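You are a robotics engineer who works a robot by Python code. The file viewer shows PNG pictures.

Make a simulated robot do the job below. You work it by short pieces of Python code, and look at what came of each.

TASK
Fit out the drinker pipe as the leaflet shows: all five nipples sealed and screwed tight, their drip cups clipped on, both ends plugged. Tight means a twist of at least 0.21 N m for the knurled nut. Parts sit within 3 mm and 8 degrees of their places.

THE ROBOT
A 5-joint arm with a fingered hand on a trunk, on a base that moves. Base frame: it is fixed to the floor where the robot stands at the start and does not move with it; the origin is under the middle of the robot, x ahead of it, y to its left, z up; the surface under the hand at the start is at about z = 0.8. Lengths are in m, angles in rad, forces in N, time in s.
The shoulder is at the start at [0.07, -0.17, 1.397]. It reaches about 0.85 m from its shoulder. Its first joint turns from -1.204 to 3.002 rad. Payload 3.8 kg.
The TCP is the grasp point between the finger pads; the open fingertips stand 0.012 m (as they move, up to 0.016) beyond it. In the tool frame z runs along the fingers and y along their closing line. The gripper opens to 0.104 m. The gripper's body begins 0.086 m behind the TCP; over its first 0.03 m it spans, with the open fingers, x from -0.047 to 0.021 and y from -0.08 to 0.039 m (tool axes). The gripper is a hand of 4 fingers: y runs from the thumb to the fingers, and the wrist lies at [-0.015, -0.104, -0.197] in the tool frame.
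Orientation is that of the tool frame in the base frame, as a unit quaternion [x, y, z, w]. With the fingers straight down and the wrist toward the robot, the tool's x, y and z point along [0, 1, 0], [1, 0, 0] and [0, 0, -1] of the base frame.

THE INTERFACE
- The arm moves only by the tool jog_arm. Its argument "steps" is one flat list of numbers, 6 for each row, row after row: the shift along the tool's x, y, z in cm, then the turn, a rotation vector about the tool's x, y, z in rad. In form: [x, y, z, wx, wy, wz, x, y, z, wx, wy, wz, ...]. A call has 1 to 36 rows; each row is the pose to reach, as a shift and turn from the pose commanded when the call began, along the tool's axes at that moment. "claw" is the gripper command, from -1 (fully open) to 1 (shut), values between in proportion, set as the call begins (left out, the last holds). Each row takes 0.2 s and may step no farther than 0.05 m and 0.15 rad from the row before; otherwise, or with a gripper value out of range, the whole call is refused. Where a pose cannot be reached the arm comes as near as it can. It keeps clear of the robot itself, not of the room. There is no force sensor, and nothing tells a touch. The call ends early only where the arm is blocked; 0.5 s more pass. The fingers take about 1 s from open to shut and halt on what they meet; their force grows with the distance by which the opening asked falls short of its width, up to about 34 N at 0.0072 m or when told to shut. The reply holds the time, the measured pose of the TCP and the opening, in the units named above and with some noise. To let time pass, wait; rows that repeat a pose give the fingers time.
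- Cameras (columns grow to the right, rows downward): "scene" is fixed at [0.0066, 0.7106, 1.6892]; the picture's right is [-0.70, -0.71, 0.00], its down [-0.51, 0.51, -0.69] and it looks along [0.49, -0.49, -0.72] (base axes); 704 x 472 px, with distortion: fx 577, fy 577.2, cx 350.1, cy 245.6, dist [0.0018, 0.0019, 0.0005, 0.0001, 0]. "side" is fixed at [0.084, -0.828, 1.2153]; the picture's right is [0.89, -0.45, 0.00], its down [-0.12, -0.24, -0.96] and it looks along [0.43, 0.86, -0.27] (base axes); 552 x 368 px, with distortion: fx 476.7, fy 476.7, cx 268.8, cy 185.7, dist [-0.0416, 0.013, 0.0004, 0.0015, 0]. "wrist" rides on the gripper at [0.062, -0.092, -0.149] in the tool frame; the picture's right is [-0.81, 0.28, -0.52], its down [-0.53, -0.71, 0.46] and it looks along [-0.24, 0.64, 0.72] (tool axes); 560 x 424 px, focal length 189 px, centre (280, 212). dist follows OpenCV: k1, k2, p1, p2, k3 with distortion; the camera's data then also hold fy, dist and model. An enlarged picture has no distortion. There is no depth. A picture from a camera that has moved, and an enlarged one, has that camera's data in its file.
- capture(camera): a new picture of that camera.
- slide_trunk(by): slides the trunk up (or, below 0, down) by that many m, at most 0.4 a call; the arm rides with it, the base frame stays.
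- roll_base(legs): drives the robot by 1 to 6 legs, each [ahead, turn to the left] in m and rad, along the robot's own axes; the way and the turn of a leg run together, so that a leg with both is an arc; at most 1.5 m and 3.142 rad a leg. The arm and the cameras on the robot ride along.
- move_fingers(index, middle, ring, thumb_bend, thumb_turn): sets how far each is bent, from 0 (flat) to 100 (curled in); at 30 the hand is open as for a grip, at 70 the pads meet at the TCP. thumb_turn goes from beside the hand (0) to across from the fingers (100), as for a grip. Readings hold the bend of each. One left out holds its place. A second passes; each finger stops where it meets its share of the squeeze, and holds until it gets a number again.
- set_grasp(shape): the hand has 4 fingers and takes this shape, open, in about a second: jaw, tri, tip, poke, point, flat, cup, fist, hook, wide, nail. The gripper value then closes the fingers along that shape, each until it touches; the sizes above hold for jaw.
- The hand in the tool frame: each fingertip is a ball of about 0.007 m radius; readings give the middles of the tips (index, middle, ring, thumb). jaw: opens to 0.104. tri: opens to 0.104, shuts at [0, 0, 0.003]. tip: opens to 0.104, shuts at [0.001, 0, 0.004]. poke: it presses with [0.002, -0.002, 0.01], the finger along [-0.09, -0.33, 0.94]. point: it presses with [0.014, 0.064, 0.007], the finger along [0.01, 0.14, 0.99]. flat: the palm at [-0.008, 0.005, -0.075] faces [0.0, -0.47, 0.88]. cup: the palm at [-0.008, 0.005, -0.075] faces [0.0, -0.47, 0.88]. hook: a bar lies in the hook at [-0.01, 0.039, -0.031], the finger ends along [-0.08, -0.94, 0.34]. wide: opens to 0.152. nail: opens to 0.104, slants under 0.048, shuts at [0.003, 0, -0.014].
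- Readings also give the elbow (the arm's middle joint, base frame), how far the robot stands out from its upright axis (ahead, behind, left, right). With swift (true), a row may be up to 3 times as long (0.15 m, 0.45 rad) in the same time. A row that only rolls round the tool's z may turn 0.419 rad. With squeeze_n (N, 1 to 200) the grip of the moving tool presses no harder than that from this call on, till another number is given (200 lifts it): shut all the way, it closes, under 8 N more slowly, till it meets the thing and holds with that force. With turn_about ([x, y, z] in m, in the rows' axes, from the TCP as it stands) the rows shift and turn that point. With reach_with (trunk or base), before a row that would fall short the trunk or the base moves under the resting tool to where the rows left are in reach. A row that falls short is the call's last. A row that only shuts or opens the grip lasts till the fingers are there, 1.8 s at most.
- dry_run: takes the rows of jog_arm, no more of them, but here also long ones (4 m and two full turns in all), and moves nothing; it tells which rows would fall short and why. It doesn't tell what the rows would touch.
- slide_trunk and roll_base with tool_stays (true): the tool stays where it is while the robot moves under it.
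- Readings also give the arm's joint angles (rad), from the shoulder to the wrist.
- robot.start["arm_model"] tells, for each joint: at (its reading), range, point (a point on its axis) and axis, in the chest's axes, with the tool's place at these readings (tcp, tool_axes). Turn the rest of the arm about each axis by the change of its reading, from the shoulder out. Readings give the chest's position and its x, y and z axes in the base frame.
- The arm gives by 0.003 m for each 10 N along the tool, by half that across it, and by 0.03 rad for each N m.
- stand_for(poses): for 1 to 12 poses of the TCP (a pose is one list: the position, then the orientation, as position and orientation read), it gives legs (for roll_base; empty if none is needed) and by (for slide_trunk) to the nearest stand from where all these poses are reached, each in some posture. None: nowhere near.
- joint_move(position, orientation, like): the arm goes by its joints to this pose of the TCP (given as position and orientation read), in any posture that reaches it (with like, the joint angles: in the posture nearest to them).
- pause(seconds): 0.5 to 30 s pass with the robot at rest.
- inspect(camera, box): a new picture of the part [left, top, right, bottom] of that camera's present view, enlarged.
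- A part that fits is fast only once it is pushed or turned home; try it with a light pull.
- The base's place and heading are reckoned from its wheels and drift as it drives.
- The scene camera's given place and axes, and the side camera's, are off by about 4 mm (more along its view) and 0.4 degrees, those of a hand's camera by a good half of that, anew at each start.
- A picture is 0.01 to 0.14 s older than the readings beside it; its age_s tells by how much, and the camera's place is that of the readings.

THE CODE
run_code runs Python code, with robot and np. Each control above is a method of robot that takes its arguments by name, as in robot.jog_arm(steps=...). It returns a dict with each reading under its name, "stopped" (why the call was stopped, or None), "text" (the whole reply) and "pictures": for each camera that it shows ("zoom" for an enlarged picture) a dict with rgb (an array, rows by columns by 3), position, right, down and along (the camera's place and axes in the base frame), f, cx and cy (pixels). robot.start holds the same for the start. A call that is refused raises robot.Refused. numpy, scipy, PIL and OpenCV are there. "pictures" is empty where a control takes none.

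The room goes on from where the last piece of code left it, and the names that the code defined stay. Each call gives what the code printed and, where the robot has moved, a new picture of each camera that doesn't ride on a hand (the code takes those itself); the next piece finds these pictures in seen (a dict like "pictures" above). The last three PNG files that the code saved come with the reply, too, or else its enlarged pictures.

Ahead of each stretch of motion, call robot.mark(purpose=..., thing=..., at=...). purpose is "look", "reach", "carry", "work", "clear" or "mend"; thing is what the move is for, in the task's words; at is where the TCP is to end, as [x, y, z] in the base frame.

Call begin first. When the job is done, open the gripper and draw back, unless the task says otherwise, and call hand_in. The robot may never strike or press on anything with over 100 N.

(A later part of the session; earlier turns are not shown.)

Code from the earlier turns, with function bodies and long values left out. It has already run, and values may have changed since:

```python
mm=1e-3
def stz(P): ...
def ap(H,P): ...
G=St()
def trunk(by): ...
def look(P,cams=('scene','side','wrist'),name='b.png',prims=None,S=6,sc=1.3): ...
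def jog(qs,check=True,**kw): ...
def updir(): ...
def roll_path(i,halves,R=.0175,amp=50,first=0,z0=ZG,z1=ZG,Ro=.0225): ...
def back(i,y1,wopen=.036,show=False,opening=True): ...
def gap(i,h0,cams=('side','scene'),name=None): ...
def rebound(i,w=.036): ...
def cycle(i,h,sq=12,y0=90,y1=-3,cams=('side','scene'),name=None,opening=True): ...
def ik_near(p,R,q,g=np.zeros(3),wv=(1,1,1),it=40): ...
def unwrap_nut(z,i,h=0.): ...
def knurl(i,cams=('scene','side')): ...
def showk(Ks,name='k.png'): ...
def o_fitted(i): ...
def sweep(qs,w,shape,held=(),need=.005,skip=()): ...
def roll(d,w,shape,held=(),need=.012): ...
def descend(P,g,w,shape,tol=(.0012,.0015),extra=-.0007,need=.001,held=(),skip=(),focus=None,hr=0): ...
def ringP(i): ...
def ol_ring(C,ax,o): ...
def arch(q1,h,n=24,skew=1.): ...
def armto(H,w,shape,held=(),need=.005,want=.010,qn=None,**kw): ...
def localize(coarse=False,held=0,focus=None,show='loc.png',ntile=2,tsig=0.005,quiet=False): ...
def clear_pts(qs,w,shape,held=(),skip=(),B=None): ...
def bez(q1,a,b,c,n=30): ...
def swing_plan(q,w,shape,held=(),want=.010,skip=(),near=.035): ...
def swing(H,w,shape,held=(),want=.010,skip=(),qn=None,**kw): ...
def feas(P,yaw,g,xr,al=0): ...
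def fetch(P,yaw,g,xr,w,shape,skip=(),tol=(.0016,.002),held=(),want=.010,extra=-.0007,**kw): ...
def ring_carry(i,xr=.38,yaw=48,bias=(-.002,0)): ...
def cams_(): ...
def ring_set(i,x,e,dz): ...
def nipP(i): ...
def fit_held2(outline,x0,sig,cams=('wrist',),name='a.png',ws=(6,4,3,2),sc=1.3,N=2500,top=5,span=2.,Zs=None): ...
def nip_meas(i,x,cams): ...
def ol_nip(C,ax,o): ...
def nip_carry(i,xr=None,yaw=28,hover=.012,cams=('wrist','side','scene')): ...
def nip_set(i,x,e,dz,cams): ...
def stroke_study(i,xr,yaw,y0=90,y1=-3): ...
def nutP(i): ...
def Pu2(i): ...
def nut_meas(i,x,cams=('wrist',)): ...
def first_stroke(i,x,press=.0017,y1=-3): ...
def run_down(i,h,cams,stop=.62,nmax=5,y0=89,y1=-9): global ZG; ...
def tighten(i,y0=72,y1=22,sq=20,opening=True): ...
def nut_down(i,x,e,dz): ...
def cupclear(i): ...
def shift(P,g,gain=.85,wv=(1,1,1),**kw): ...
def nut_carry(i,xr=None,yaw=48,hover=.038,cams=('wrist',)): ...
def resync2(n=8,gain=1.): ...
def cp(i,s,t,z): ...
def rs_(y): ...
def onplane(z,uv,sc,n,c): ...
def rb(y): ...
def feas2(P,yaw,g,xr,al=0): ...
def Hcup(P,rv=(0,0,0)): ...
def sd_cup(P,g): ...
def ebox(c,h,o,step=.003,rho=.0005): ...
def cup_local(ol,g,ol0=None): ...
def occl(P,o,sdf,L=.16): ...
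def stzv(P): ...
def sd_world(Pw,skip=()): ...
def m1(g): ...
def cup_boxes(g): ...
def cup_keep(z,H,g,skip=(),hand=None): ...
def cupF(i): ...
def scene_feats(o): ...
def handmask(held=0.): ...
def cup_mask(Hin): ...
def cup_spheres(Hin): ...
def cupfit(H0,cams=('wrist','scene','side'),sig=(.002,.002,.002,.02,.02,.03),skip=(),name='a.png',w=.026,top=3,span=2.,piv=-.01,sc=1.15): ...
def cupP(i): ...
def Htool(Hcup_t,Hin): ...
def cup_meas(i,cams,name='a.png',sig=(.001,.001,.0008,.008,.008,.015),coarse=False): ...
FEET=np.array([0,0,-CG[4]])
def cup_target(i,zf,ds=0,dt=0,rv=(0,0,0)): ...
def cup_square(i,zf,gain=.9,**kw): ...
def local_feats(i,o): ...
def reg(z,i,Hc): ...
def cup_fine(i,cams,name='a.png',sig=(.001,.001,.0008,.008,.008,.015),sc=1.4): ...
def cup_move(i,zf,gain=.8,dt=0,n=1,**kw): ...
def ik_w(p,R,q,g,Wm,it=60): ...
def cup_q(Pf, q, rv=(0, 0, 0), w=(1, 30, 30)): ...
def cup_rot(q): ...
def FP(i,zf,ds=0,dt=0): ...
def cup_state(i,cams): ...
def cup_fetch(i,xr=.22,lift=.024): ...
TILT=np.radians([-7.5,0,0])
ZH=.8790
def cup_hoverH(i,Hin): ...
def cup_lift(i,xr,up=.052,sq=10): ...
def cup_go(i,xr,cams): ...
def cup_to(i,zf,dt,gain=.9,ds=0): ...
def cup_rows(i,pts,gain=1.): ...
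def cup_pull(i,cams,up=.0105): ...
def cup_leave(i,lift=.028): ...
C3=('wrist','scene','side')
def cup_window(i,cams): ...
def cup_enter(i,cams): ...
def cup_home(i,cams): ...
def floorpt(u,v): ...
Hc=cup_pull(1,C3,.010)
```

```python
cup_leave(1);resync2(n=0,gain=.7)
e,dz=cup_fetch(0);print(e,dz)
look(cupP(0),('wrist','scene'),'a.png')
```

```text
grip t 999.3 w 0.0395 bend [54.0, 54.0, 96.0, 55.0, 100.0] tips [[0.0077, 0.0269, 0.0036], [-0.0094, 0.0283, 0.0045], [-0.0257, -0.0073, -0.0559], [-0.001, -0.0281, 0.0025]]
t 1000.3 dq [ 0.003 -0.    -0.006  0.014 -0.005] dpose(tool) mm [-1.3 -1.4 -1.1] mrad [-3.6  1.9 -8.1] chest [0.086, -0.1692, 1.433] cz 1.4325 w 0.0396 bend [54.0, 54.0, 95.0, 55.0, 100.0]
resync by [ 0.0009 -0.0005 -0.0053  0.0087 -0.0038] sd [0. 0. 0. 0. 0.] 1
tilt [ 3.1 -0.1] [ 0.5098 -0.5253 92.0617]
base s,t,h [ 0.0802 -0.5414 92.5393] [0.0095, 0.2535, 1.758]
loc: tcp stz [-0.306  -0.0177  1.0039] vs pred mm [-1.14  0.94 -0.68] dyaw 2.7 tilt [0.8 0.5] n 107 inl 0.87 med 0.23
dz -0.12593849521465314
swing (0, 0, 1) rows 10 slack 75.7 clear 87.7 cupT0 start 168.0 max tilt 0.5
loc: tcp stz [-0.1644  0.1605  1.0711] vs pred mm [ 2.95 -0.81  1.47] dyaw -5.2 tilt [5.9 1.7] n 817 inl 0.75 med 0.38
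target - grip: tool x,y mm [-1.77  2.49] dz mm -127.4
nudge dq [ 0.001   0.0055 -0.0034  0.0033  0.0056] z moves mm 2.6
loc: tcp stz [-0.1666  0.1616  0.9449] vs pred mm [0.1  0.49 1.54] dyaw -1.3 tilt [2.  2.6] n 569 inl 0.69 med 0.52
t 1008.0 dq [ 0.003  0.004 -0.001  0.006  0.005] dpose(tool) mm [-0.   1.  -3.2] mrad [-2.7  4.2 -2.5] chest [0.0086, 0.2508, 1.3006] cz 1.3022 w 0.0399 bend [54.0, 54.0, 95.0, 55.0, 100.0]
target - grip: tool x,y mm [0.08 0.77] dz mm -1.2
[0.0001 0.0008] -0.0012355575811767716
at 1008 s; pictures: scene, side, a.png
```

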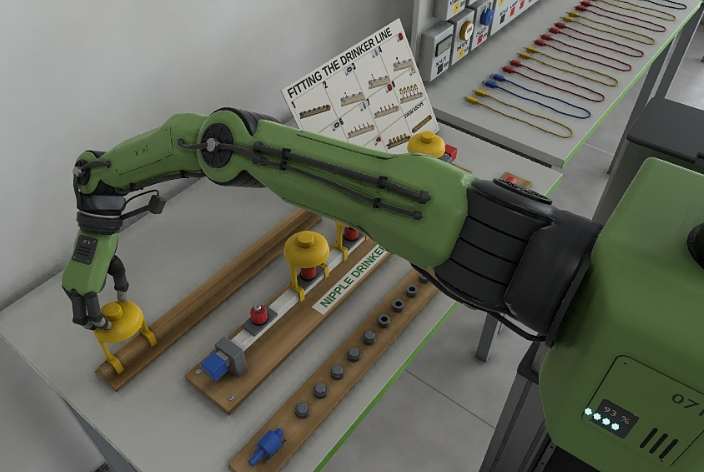

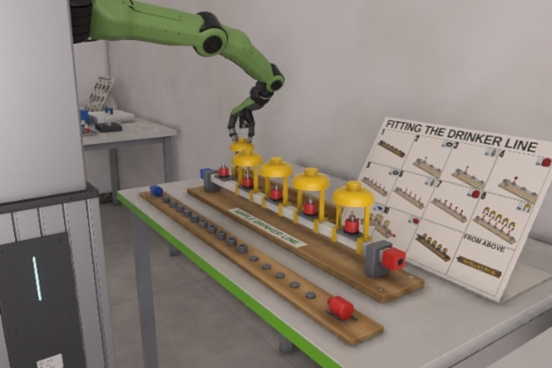

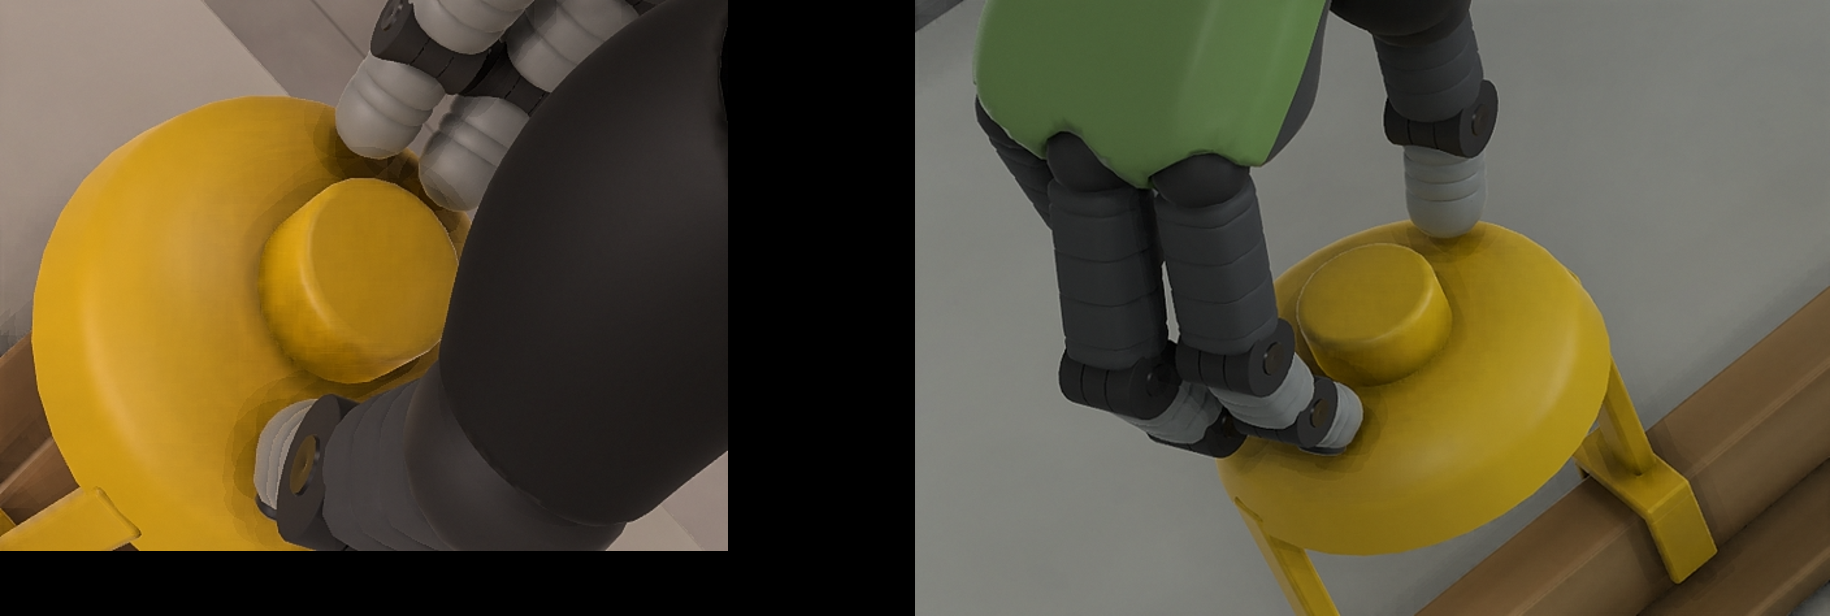

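```python
cup_lift(0,.37,sq=20); Hc=cup_go(0,.37,C3)
```

```text
grip t 1008.9 w 0.0188 bend [62.0, 62.0, 95.0, 62.0, 100.0] tips [[0.0072, 0.0172, 0.0039], [-0.0086, 0.0165, 0.0062], [-0.025, -0.0069, -0.0553], [-0.0004, -0.0212, 0.004]]
drive -0.3133986500841265 dz 0.09274613022823923 chest 1.4468983056651443
loc: tcp stz [-0.1663  0.1613  1.087 ] vs pred mm [ 0.29 -0.35 -2.68] dyaw 2.0 tilt [7.3 3.3] n 541 inl 0.72 med 0.39
cup top [-165.4  159.4 1088.9] rot s,t,z deg [ 0.11 -0.17 -1.63] feet [-200.99  160.66  959.15] [-129.01  158.62  959.36] n 439/450 inl 0.74
in hand mm [ 2.1 -0.2 -2. ]
drive -0.31248877916586215 above hover 0.05538228336435358
swing (0, 0, 1) rows 9 slack 95.0 clear 109.0 rack start 124.1 max tilt 8.0
drive clearance 0.016014500421256683
base s,t,h [ 0.3878 -0.526  92.8044] [0.0707, -0.0553, 1.762]
t 1015.6 dq [ 0.002 -0.002  0.009 -0.013 -0.004] dpose(tool) mm [-1.8  0.2  1.4] mrad [-1.3 -3.6  0.1] chest [0.0668, -0.0525, 1.4483] cz 1.4469 w 0.0188 bend [63.0, 63.0, 100.0, 61.0, 100.0]
loc: tcp stz [-0.0099  0.0175  1.0588] vs pred mm [-1.42 -0.48 -1.96] dyaw -0.6 tilt [-1.5  2.4] n 660 inl 0.88 med 0.32
cup top [  -6.8   15.4 1061.1] rot s,t,z deg [-7.99 -0.33  0.62] feet [-42.    -3.   932.48] [ 29.99  -2.2  932.84] n 421/449 inl 0.76
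at 1016 s; pictures: scene, side, b.png, a.png
```

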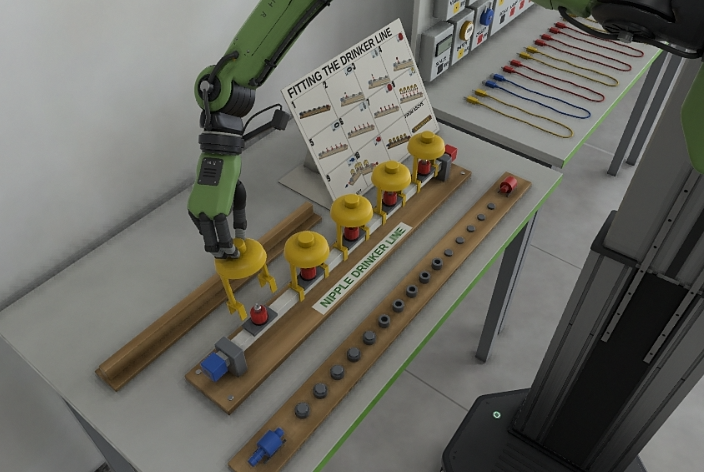

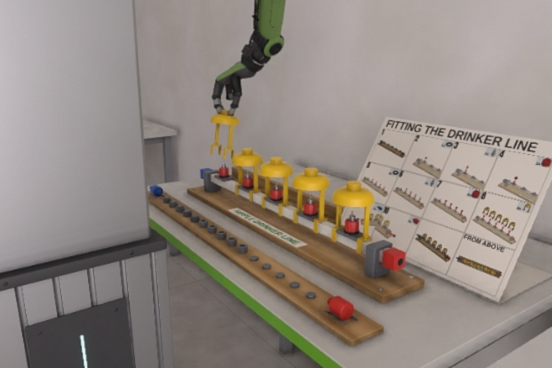

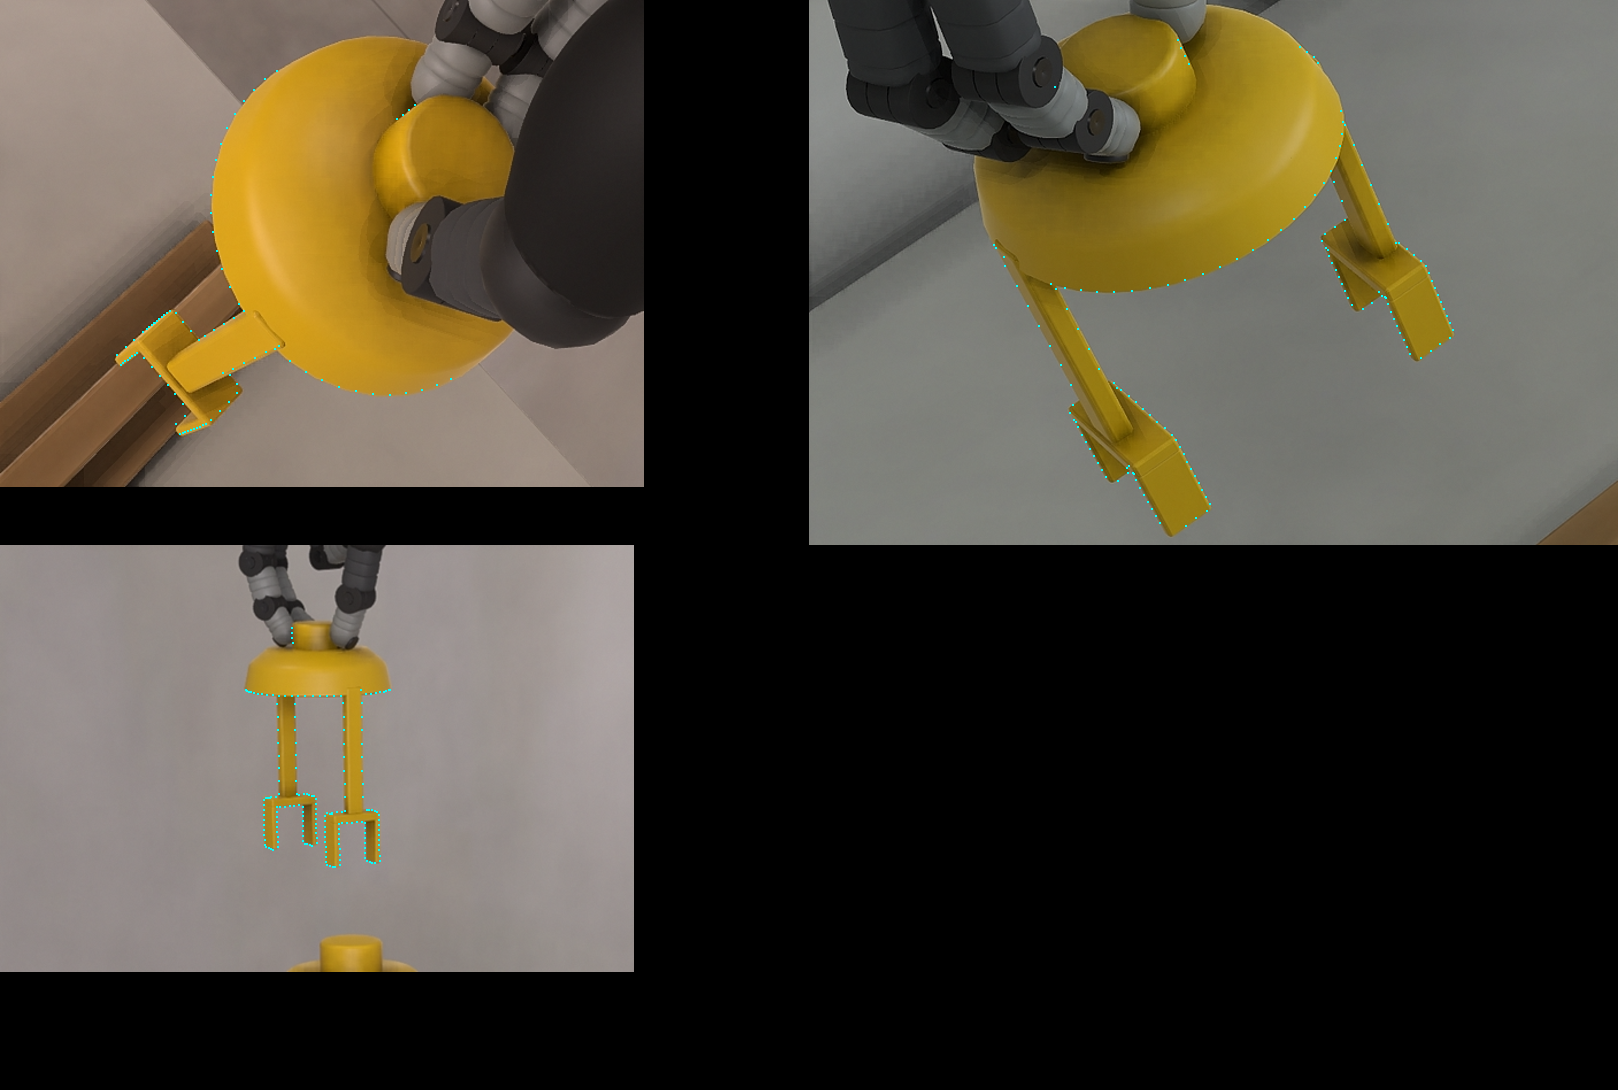

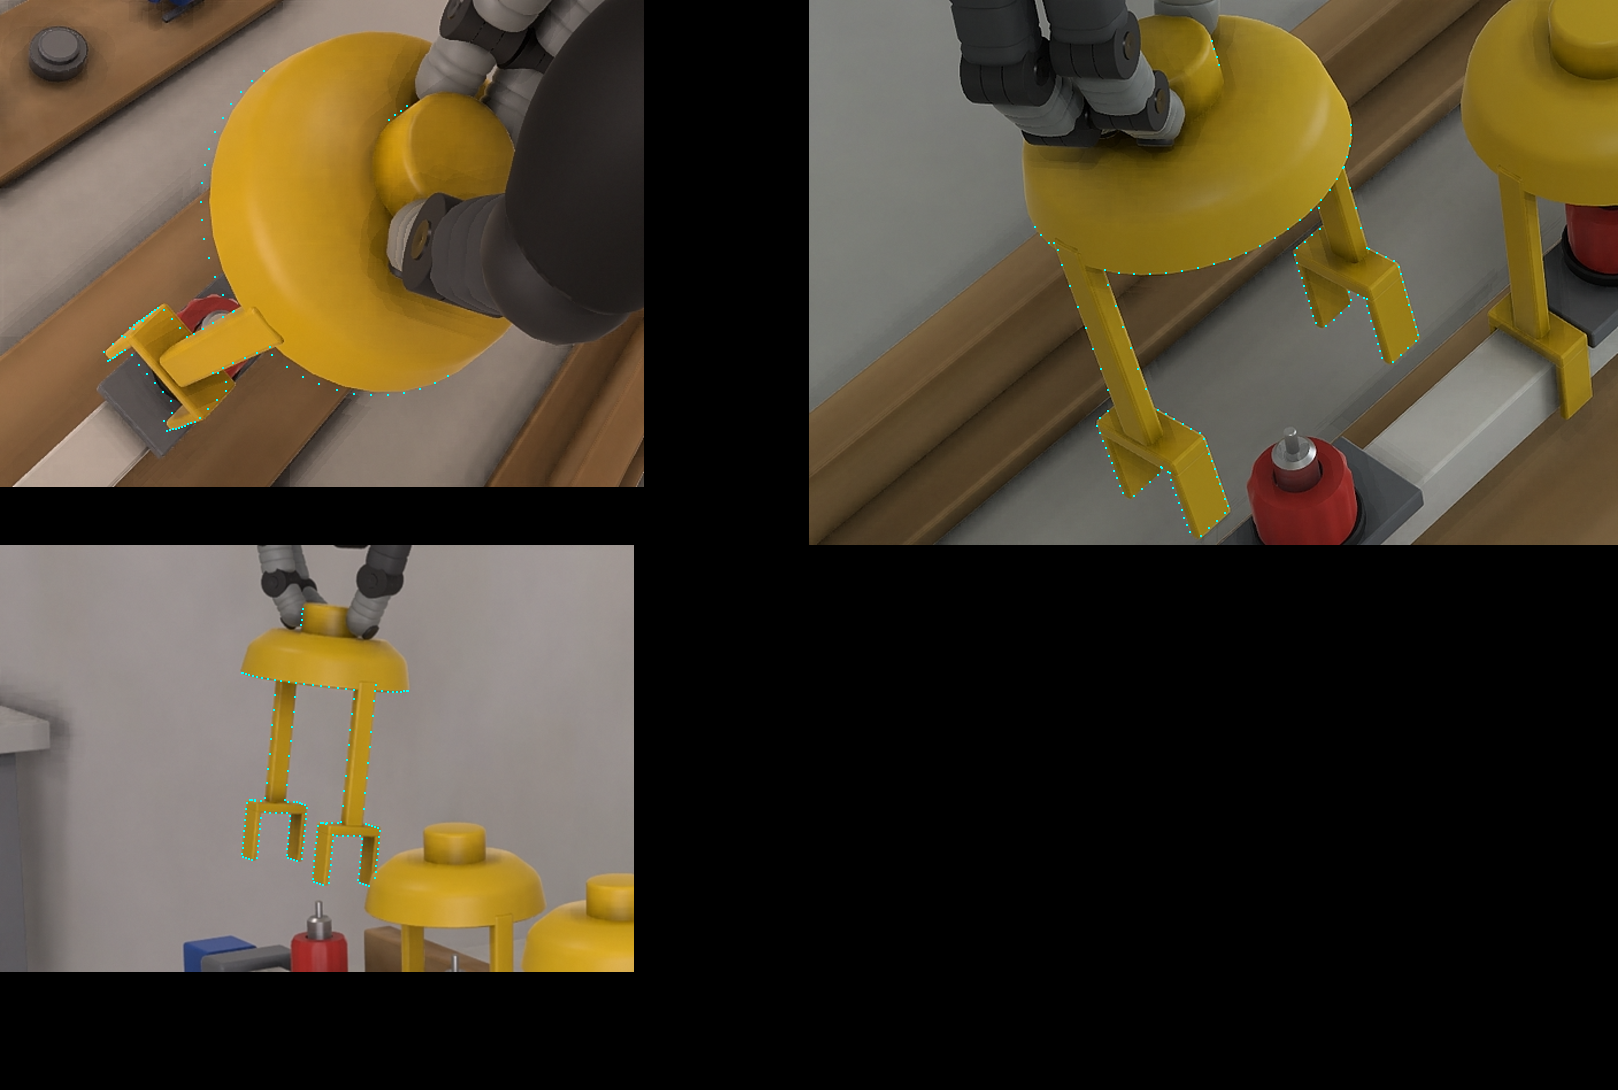

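```python
Hc=cup_meas(0,C3,name='b.png')
print(np.round(G.Hin[:3,3]/mm,1))
dz=cup_square(0,ZH,gain=.87,dt=.0016,rv=TILT)
Hc=cup_meas(0,C3,name=None)
Pn=stz(ap(Hc,FEET));print(Pn)
assert abs(Pn[0])<.003 and abs(Pn[1]-.0016)<.003
trunk(ZH-Pn[2]+.0004); cup_meas(0,C3,name=None); Hc=cup_fine(0,C3)
```

```text
loc: tcp stz [-0.0099  0.0176  1.0588] vs pred mm [ 0.01  0.12 -0.04] dyaw -0.1 tilt [-1.1  2.5] n 654 inl 0.87 med 0.33
cup top [  -6.9   15.4 1061.1] rot s,t,z deg [-8.03 -0.38  0.8 ] feet [-41.87  -3.23 932.48] [ 30.13  -2.2  932.89] n 412/451 inl 0.79
[ 3.4 -1.9 -2. ]
dq [-0.0015 -0.0212  0.0038 -0.0184 -0.0174] arm moves z by -7.2 trunk -0.0464
loc: tcp stz [-0.0015  0.0204  1.0523] vs pred mm [ 2.43 -0.    0.65] dyaw 2.3 tilt [-1.7 -0.1] n 613 inl 0.89 med 0.28
cup top [   0.4   18.5 1054.4] rot s,t,z deg [-7.47 -0.04  0.07] feet [-35.5    1.58 925.81] [ 36.5    1.67 925.85] n 421/440 inl 0.71
[0.0005 0.0016 0.9258]
loc: tcp stz [-0.0026  0.0197  1.0071] vs pred mm [-1.13 -0.67  1.19] dyaw 1.8 tilt [-3.   0.7] n 546 inl 0.88 med 0.28
cup top [  -0.5   18.4 1009. ] rot s,t,z deg [-7.64  0.    0.31] feet [-36.43   0.97 880.46] [ 35.57   1.36 880.43] n 396/421 inl 0.76
 reg wrist [-0.45  1.71] px = 0.27 mm/px n 18 inl 0.67
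 reg scene [0.14 0.15] px = 0.29 mm/px n 61 inl 0.77
 reg side [-0.1   0.16] px = 0.47 mm/px n 49 inl 0.86
fine: top [  -0.51   18.56 1008.95] rot [-7.68 -0.03  0.28] feet off [ -0.4    1.04 880.42] [ -0.4    1.39 880.43] n 369/398 inl 0.75
at 1017 s; pictures: scene, side, b.png, a.png
```

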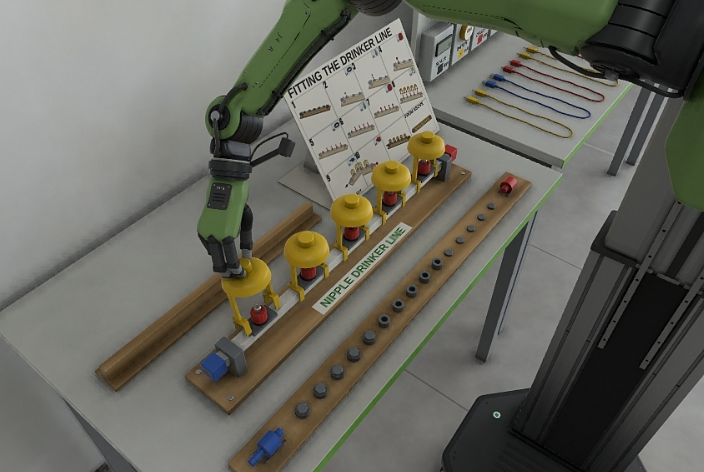

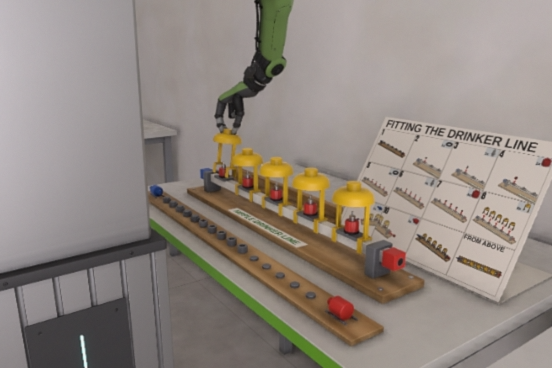

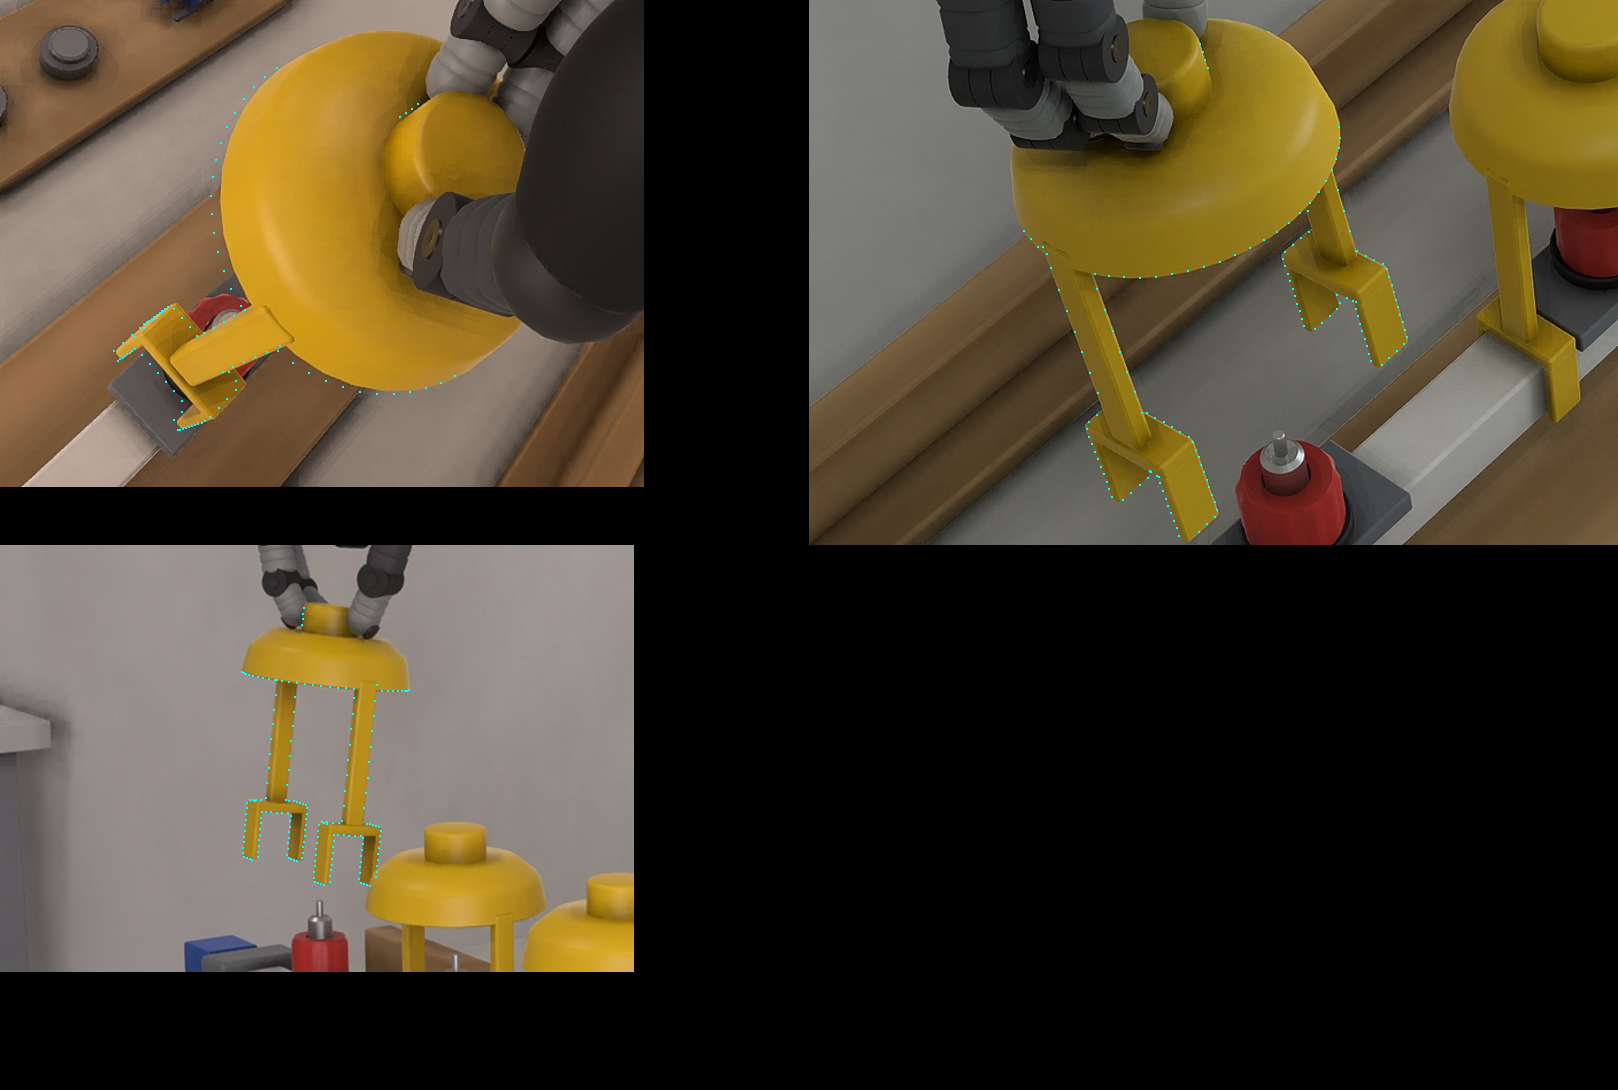

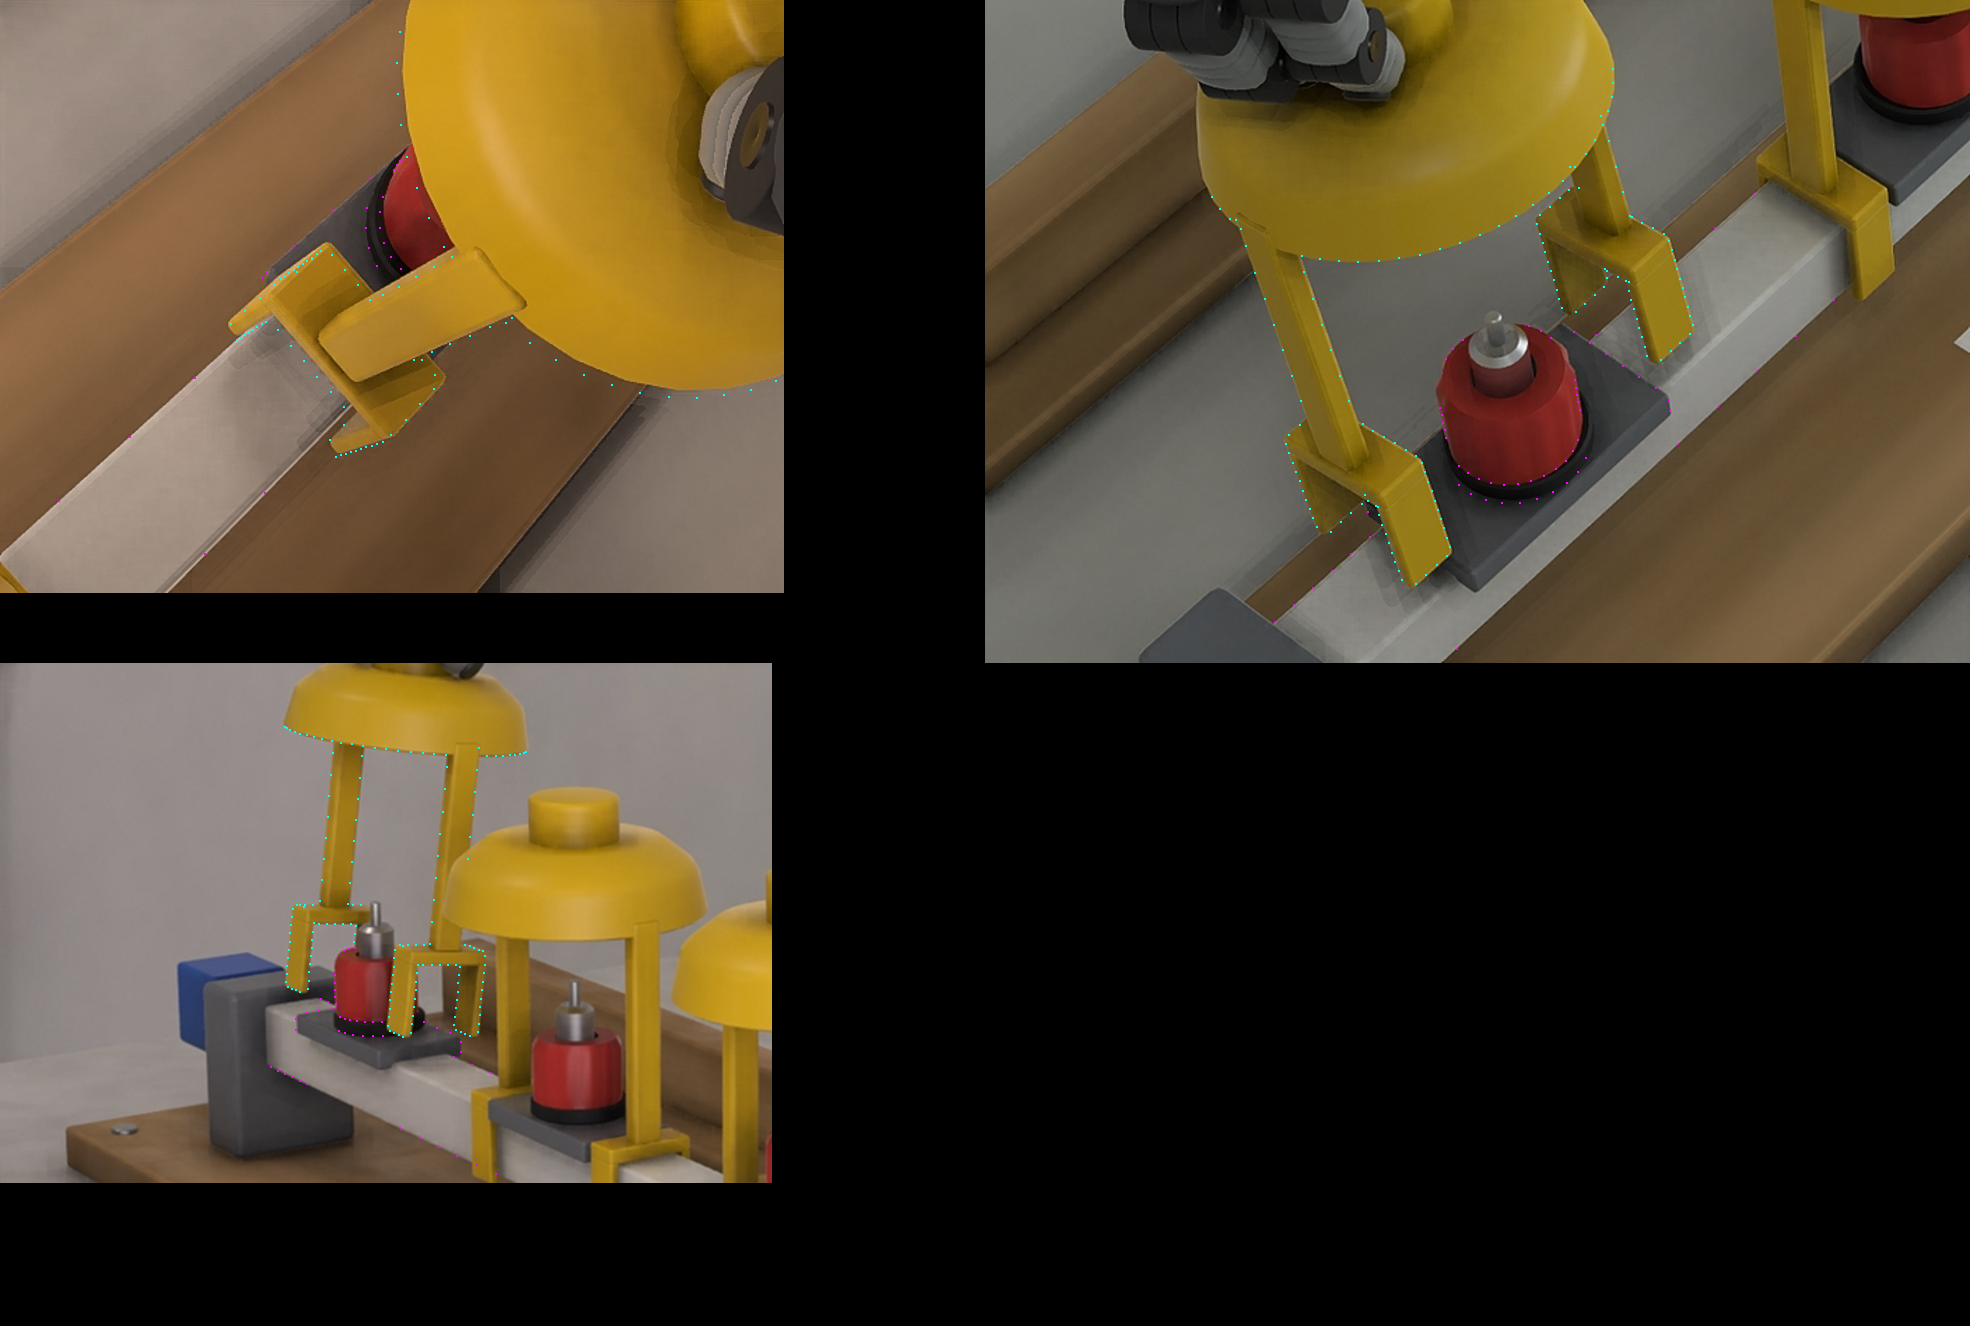

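```python
Hc=cup_window(0,C3)
if G.feet[:,2].max()<.8722 and G.feet[:,1].min()>.0005 and np.abs(G.feet[:,0]).max()<.001:
    Hc=cup_enter(0,C3)
```

```text
lean [-7.45, -6.6, -5.92]
loc: tcp stz [-0.0017  0.0164  0.997 ] vs pred mm [ 0.33  0.09 -1.13] dyaw -1.3 tilt [-2.6 -0.1] n 562 inl 0.88 med 0.36
cup top [  1.   14.9 998.9] rot s,t,z deg [-5.73  0.19 -0.33] feet [-35.46   2.15 870.  ] [ 36.54   1.72 869.78] n 363/400 inl 0.75
 reg wrist [0.13 1.7 ] px = 0.26 mm/px n 17 inl 0.88
 reg scene [0.11 0.29] px = 0.29 mm/px n 63 inl 0.70
 reg side [-0.25 -0.09] px = 0.47 mm/px n 50 inl 0.86
fine: top [  0.97  14.87 998.94] rot [-5.61  0.15 -0.27] feet off [  0.61   2.38 869.95] [  0.61   2.03 869.79] n 336/380 inl 0.73
lean [-5.63, -5.81, -5.93, -5.59, -4.62]
loc: tcp stz [-0.0028  0.0116  0.9933] vs pred mm [-0.11  0.51  0.84] dyaw -2.1 tilt [-3.5  3.3] n 559 inl 0.88 med 0.34
cup top [ -0.1  10.1 995.5] rot s,t,z deg [-4.68 -0.02 -0.12] feet [-36.06  -0.45 866.19] [ 35.94  -0.6  866.23] n 353/384 inl 0.77
 reg wrist [0.03 1.65] px = 0.26 mm/px n 16 inl 0.81
 reg scene [0.21 0.17] px = 0.29 mm/px n 61 inl 0.72
 reg side [-0.23  0.2 ] px = 0.47 mm/px n 48 inl 0.90
fine: top [ -0.1   10.14 995.46] rot [-4.74 -0.03 -0.33] feet off [ -0.06  -0.37 866.18] [ -0.06  -0.78 866.24] n 331/362 inl 0.72
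moved in hand (mrad, mm) [-2.5  3.  -3.4  0.   0.1  0.1]
at 1020 s; pictures: scene, side, b.png, a.png
```

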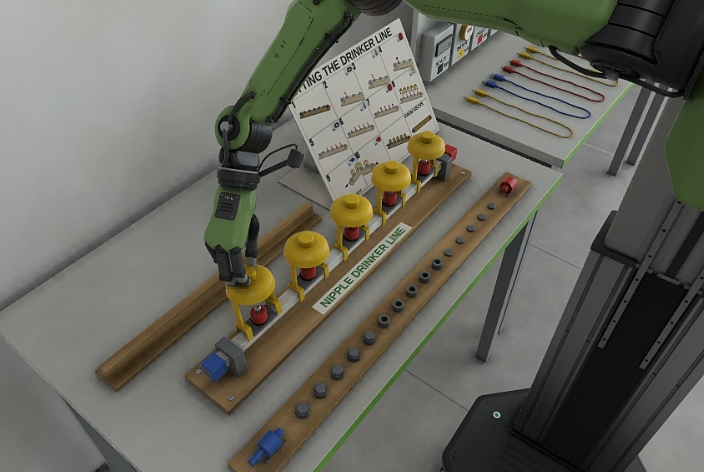

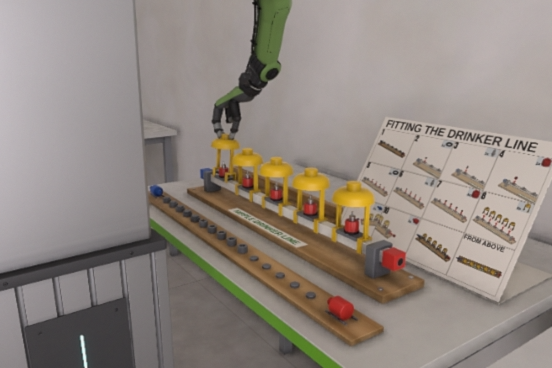

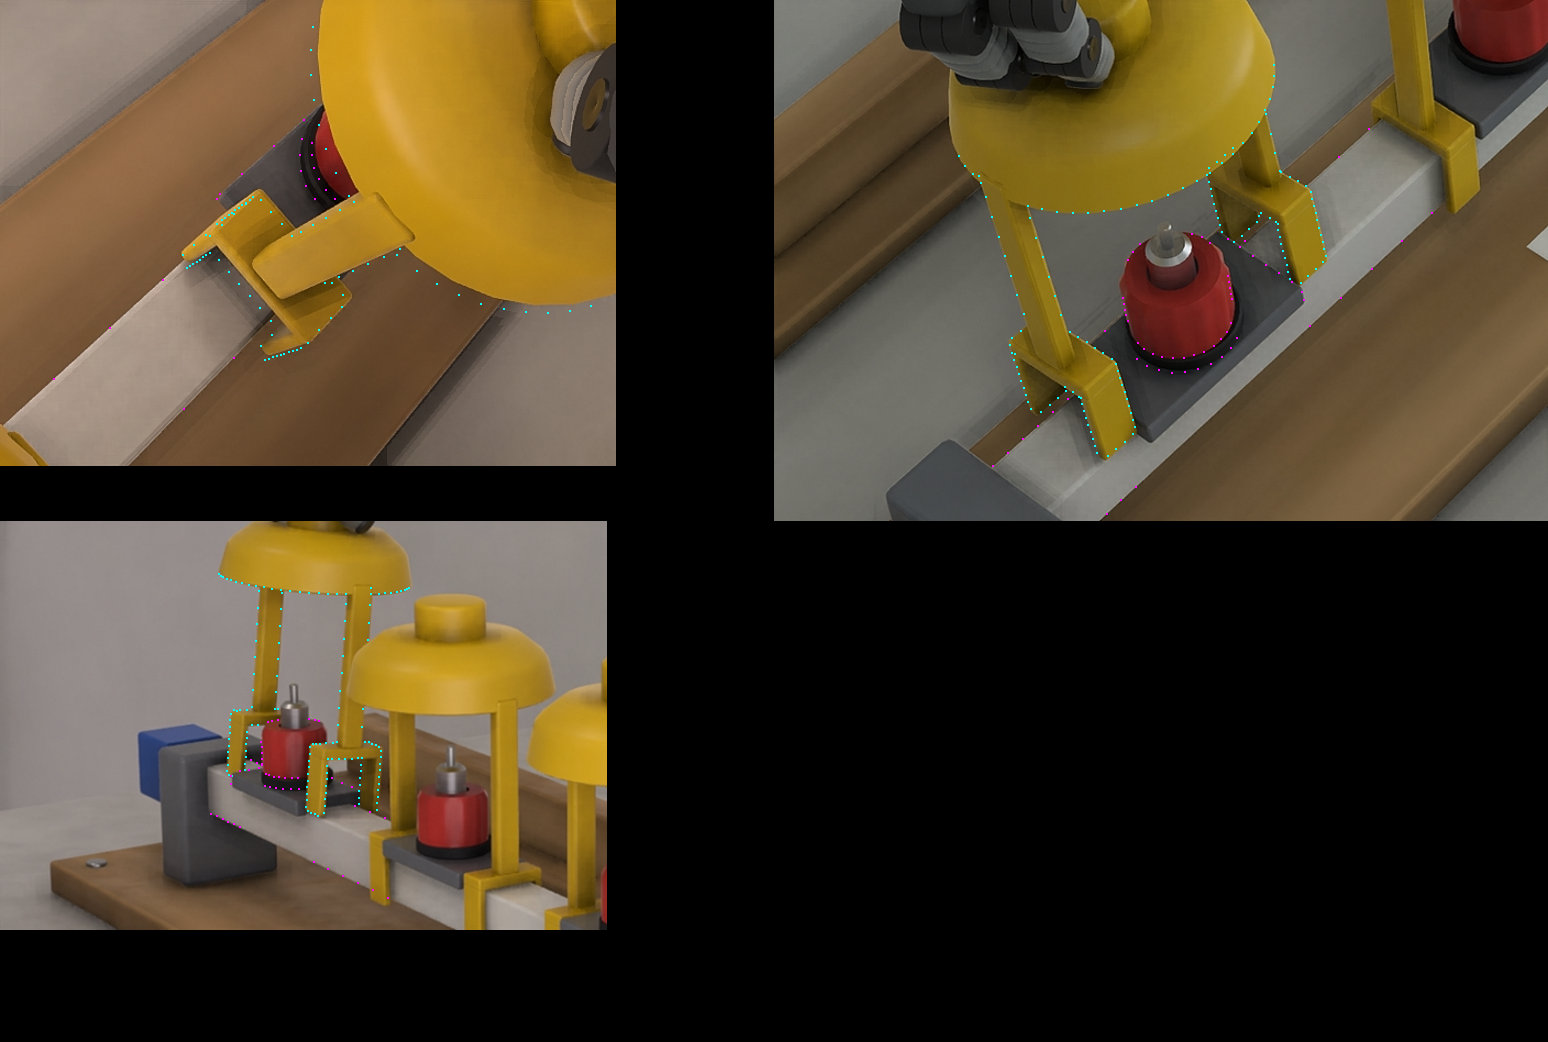

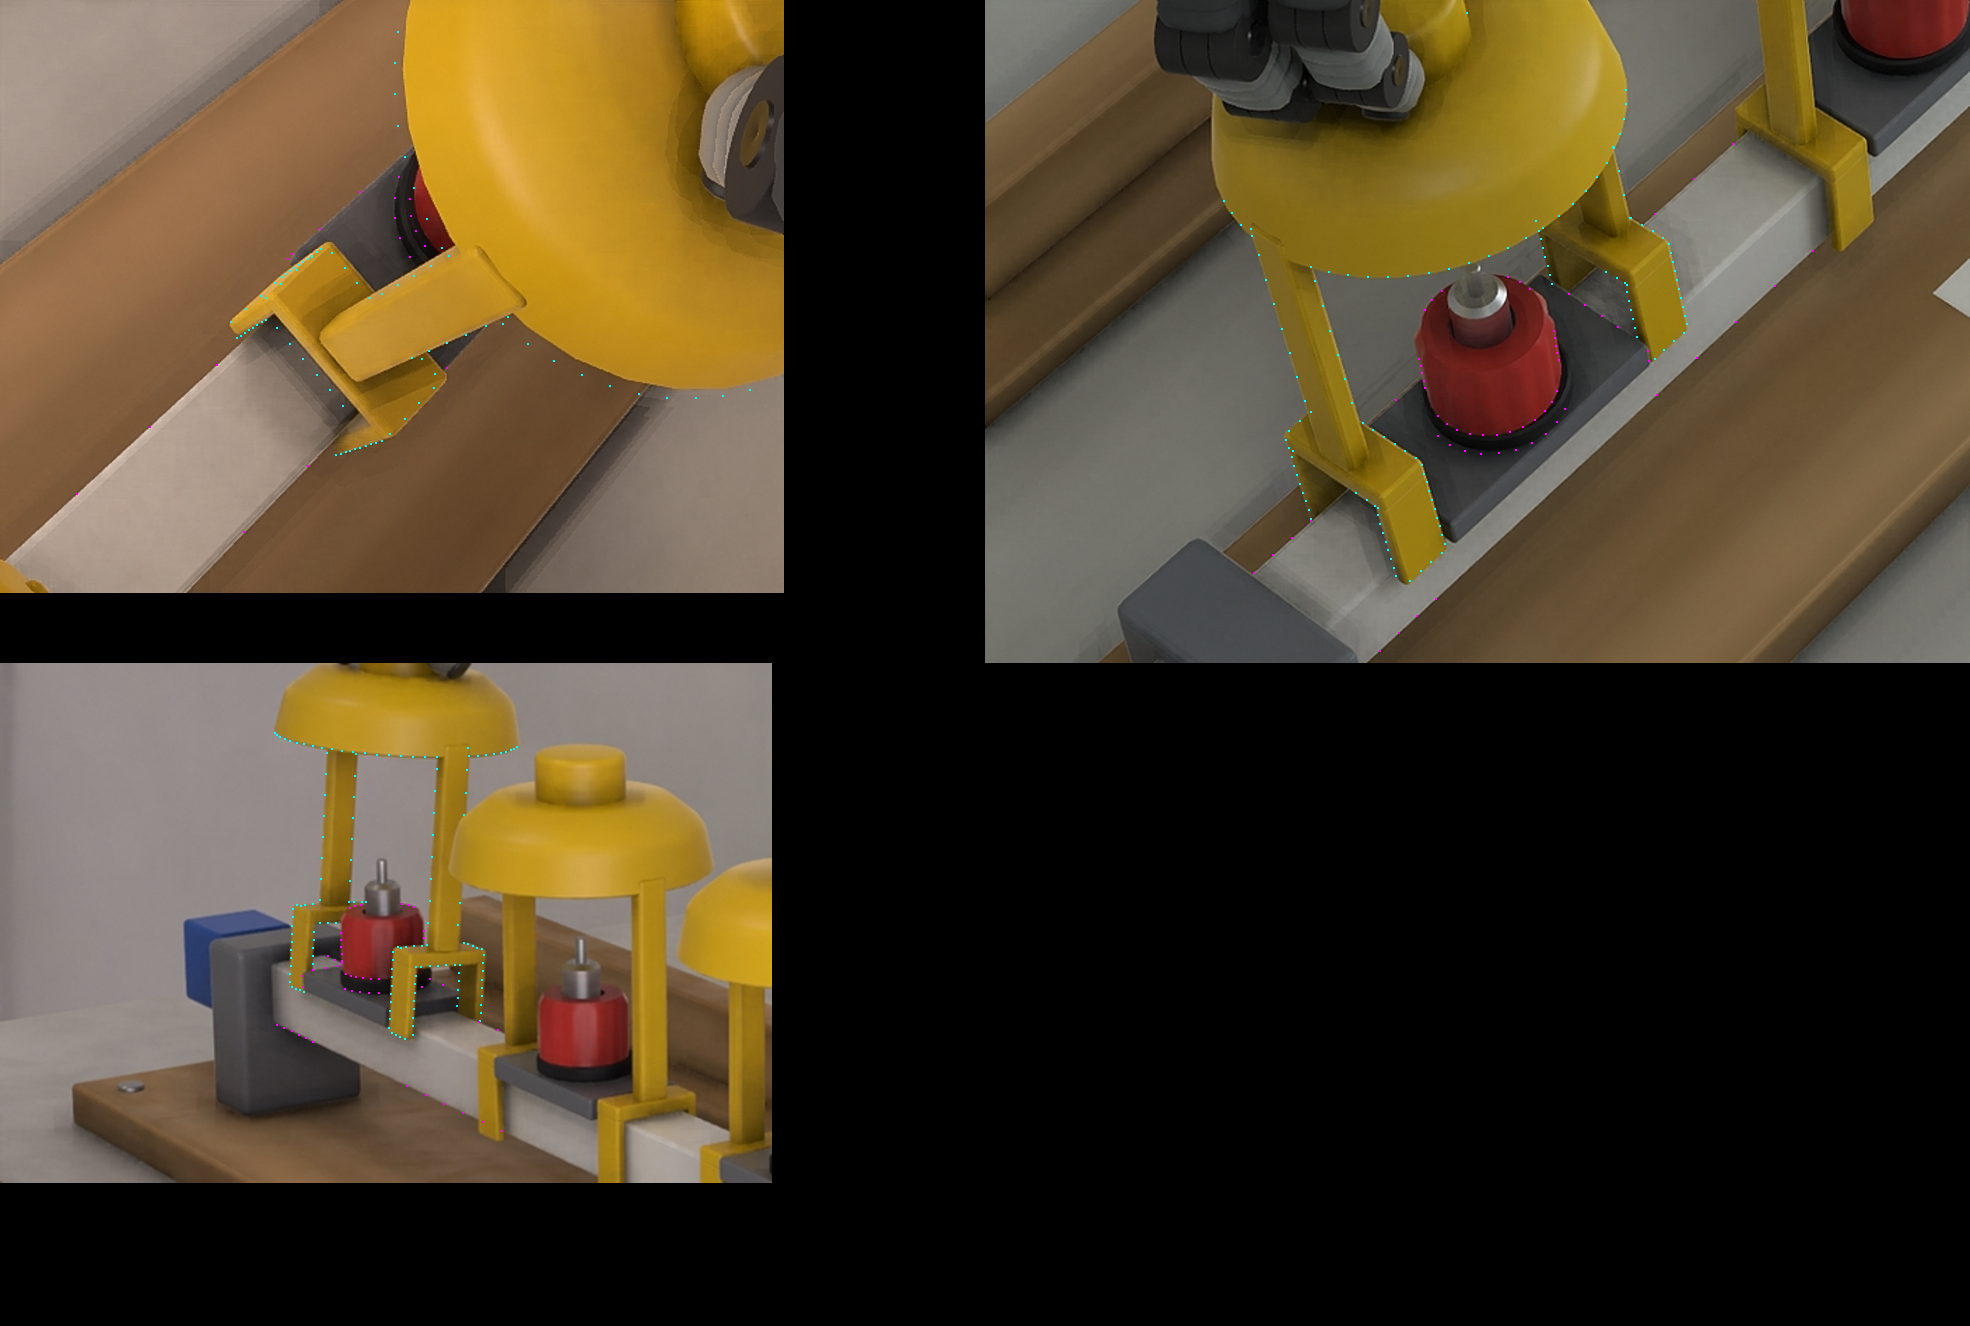

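```python
Hc=cup_home(0,C3)
assert abs(stz(Hc[:3,3])[2]-.9765)<.0008
Hc=cup_pull(0,C3,.010)
```

```text
upright at 0.8495000000000011 -0.08
lean [-3.41, -2.37, -1.28, -0.08]
t 1021.9 dq [-0.001  0.015 -0.004  0.002  0.011] dpose(tool) mm [-4.   2.7 -2.9] mrad [ 5.3 -2.1 -1.7] chest [0.0656, -0.0587, 1.3922] cz 1.3913 w 0.0184 bend [64.0, 64.0, 100.0, 61.0, 100.0]
loc: tcp stz [-0.0024  0.0021  0.974 ] vs pred mm [0.38 0.3  6.02] dyaw 0.4 tilt [-2.6  3.5] n 452 inl 0.92 med 0.29
cup top [ -0.4   0.2 976.6] rot s,t,z deg [-0.21 -0.21  0.18] feet [-35.95  -0.33 846.83] [ 36.05  -0.11 847.09] n 336/343 inl 0.66
 reg wrist [1.57 0.45] px = 0.24 mm/px n 7 inl 0.86
 reg scene [ 1.09 -0.72] px = 0.29 mm/px n 44 inl 0.70
 reg side [-0.61  0.08] px = 0.47 mm/px n 45 inl 0.82
fine: top [ -0.34  -0.16 976.45] rot [ 0.17 -0.08  0.16] feet off [ -0.16   0.13 846.7 ] [ -0.16   0.33 846.81] n 307/324 inl 0.68
moved in hand (mrad, mm) [ 5.3 -1.3  2.3 -0.7 -0.7  0.4]
grip t 1022.6 w 0.0197 bend [63.0, 64.0, 100.0, 61.0, 100.0] tips [[0.0081, 0.0157, 0.0042], [-0.0095, 0.0159, 0.0048], [-0.0247, -0.0049, -0.066], [-0.0001, -0.0187, 0.003]]
loc: tcp stz [-0.0013  0.0015  0.9764] vs pred mm [ 1.05 -0.58 -7.67] dyaw 0.7 tilt [1.7 3.4] n 531 inl 0.88 med 0.30
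cup top [ -0.1  -0.4 976.8] rot s,t,z deg [ 0.09 -0.06  0.11] feet [-35.98  -0.23 847.05] [ 36.02  -0.09 847.12] n 336/349 inl 0.66
 reg wrist [1.25 0.33] px = 0.25 mm/px n 7 inl 0.71
 reg scene [-0.13  0.07] px = 0.29 mm/px n 42 inl 0.71
 reg side [-0.51  0.18] px = 0.47 mm/px n 45 inl 0.80
fine: top [ -0.03  -0.5  976.85] rot [0.21 0.02 0.23] feet off [ -0.08  -0.16 847.17] [ -0.08   0.12 847.15] n 314/325 inl 0.60
moved in hand (mrad, mm) [ 4.9  1.1  0.6 -0.7  0.2 -1.9]
tcp went 2.3 w 0.0197
at 1023 s; pictures: scene, side, a.png
```

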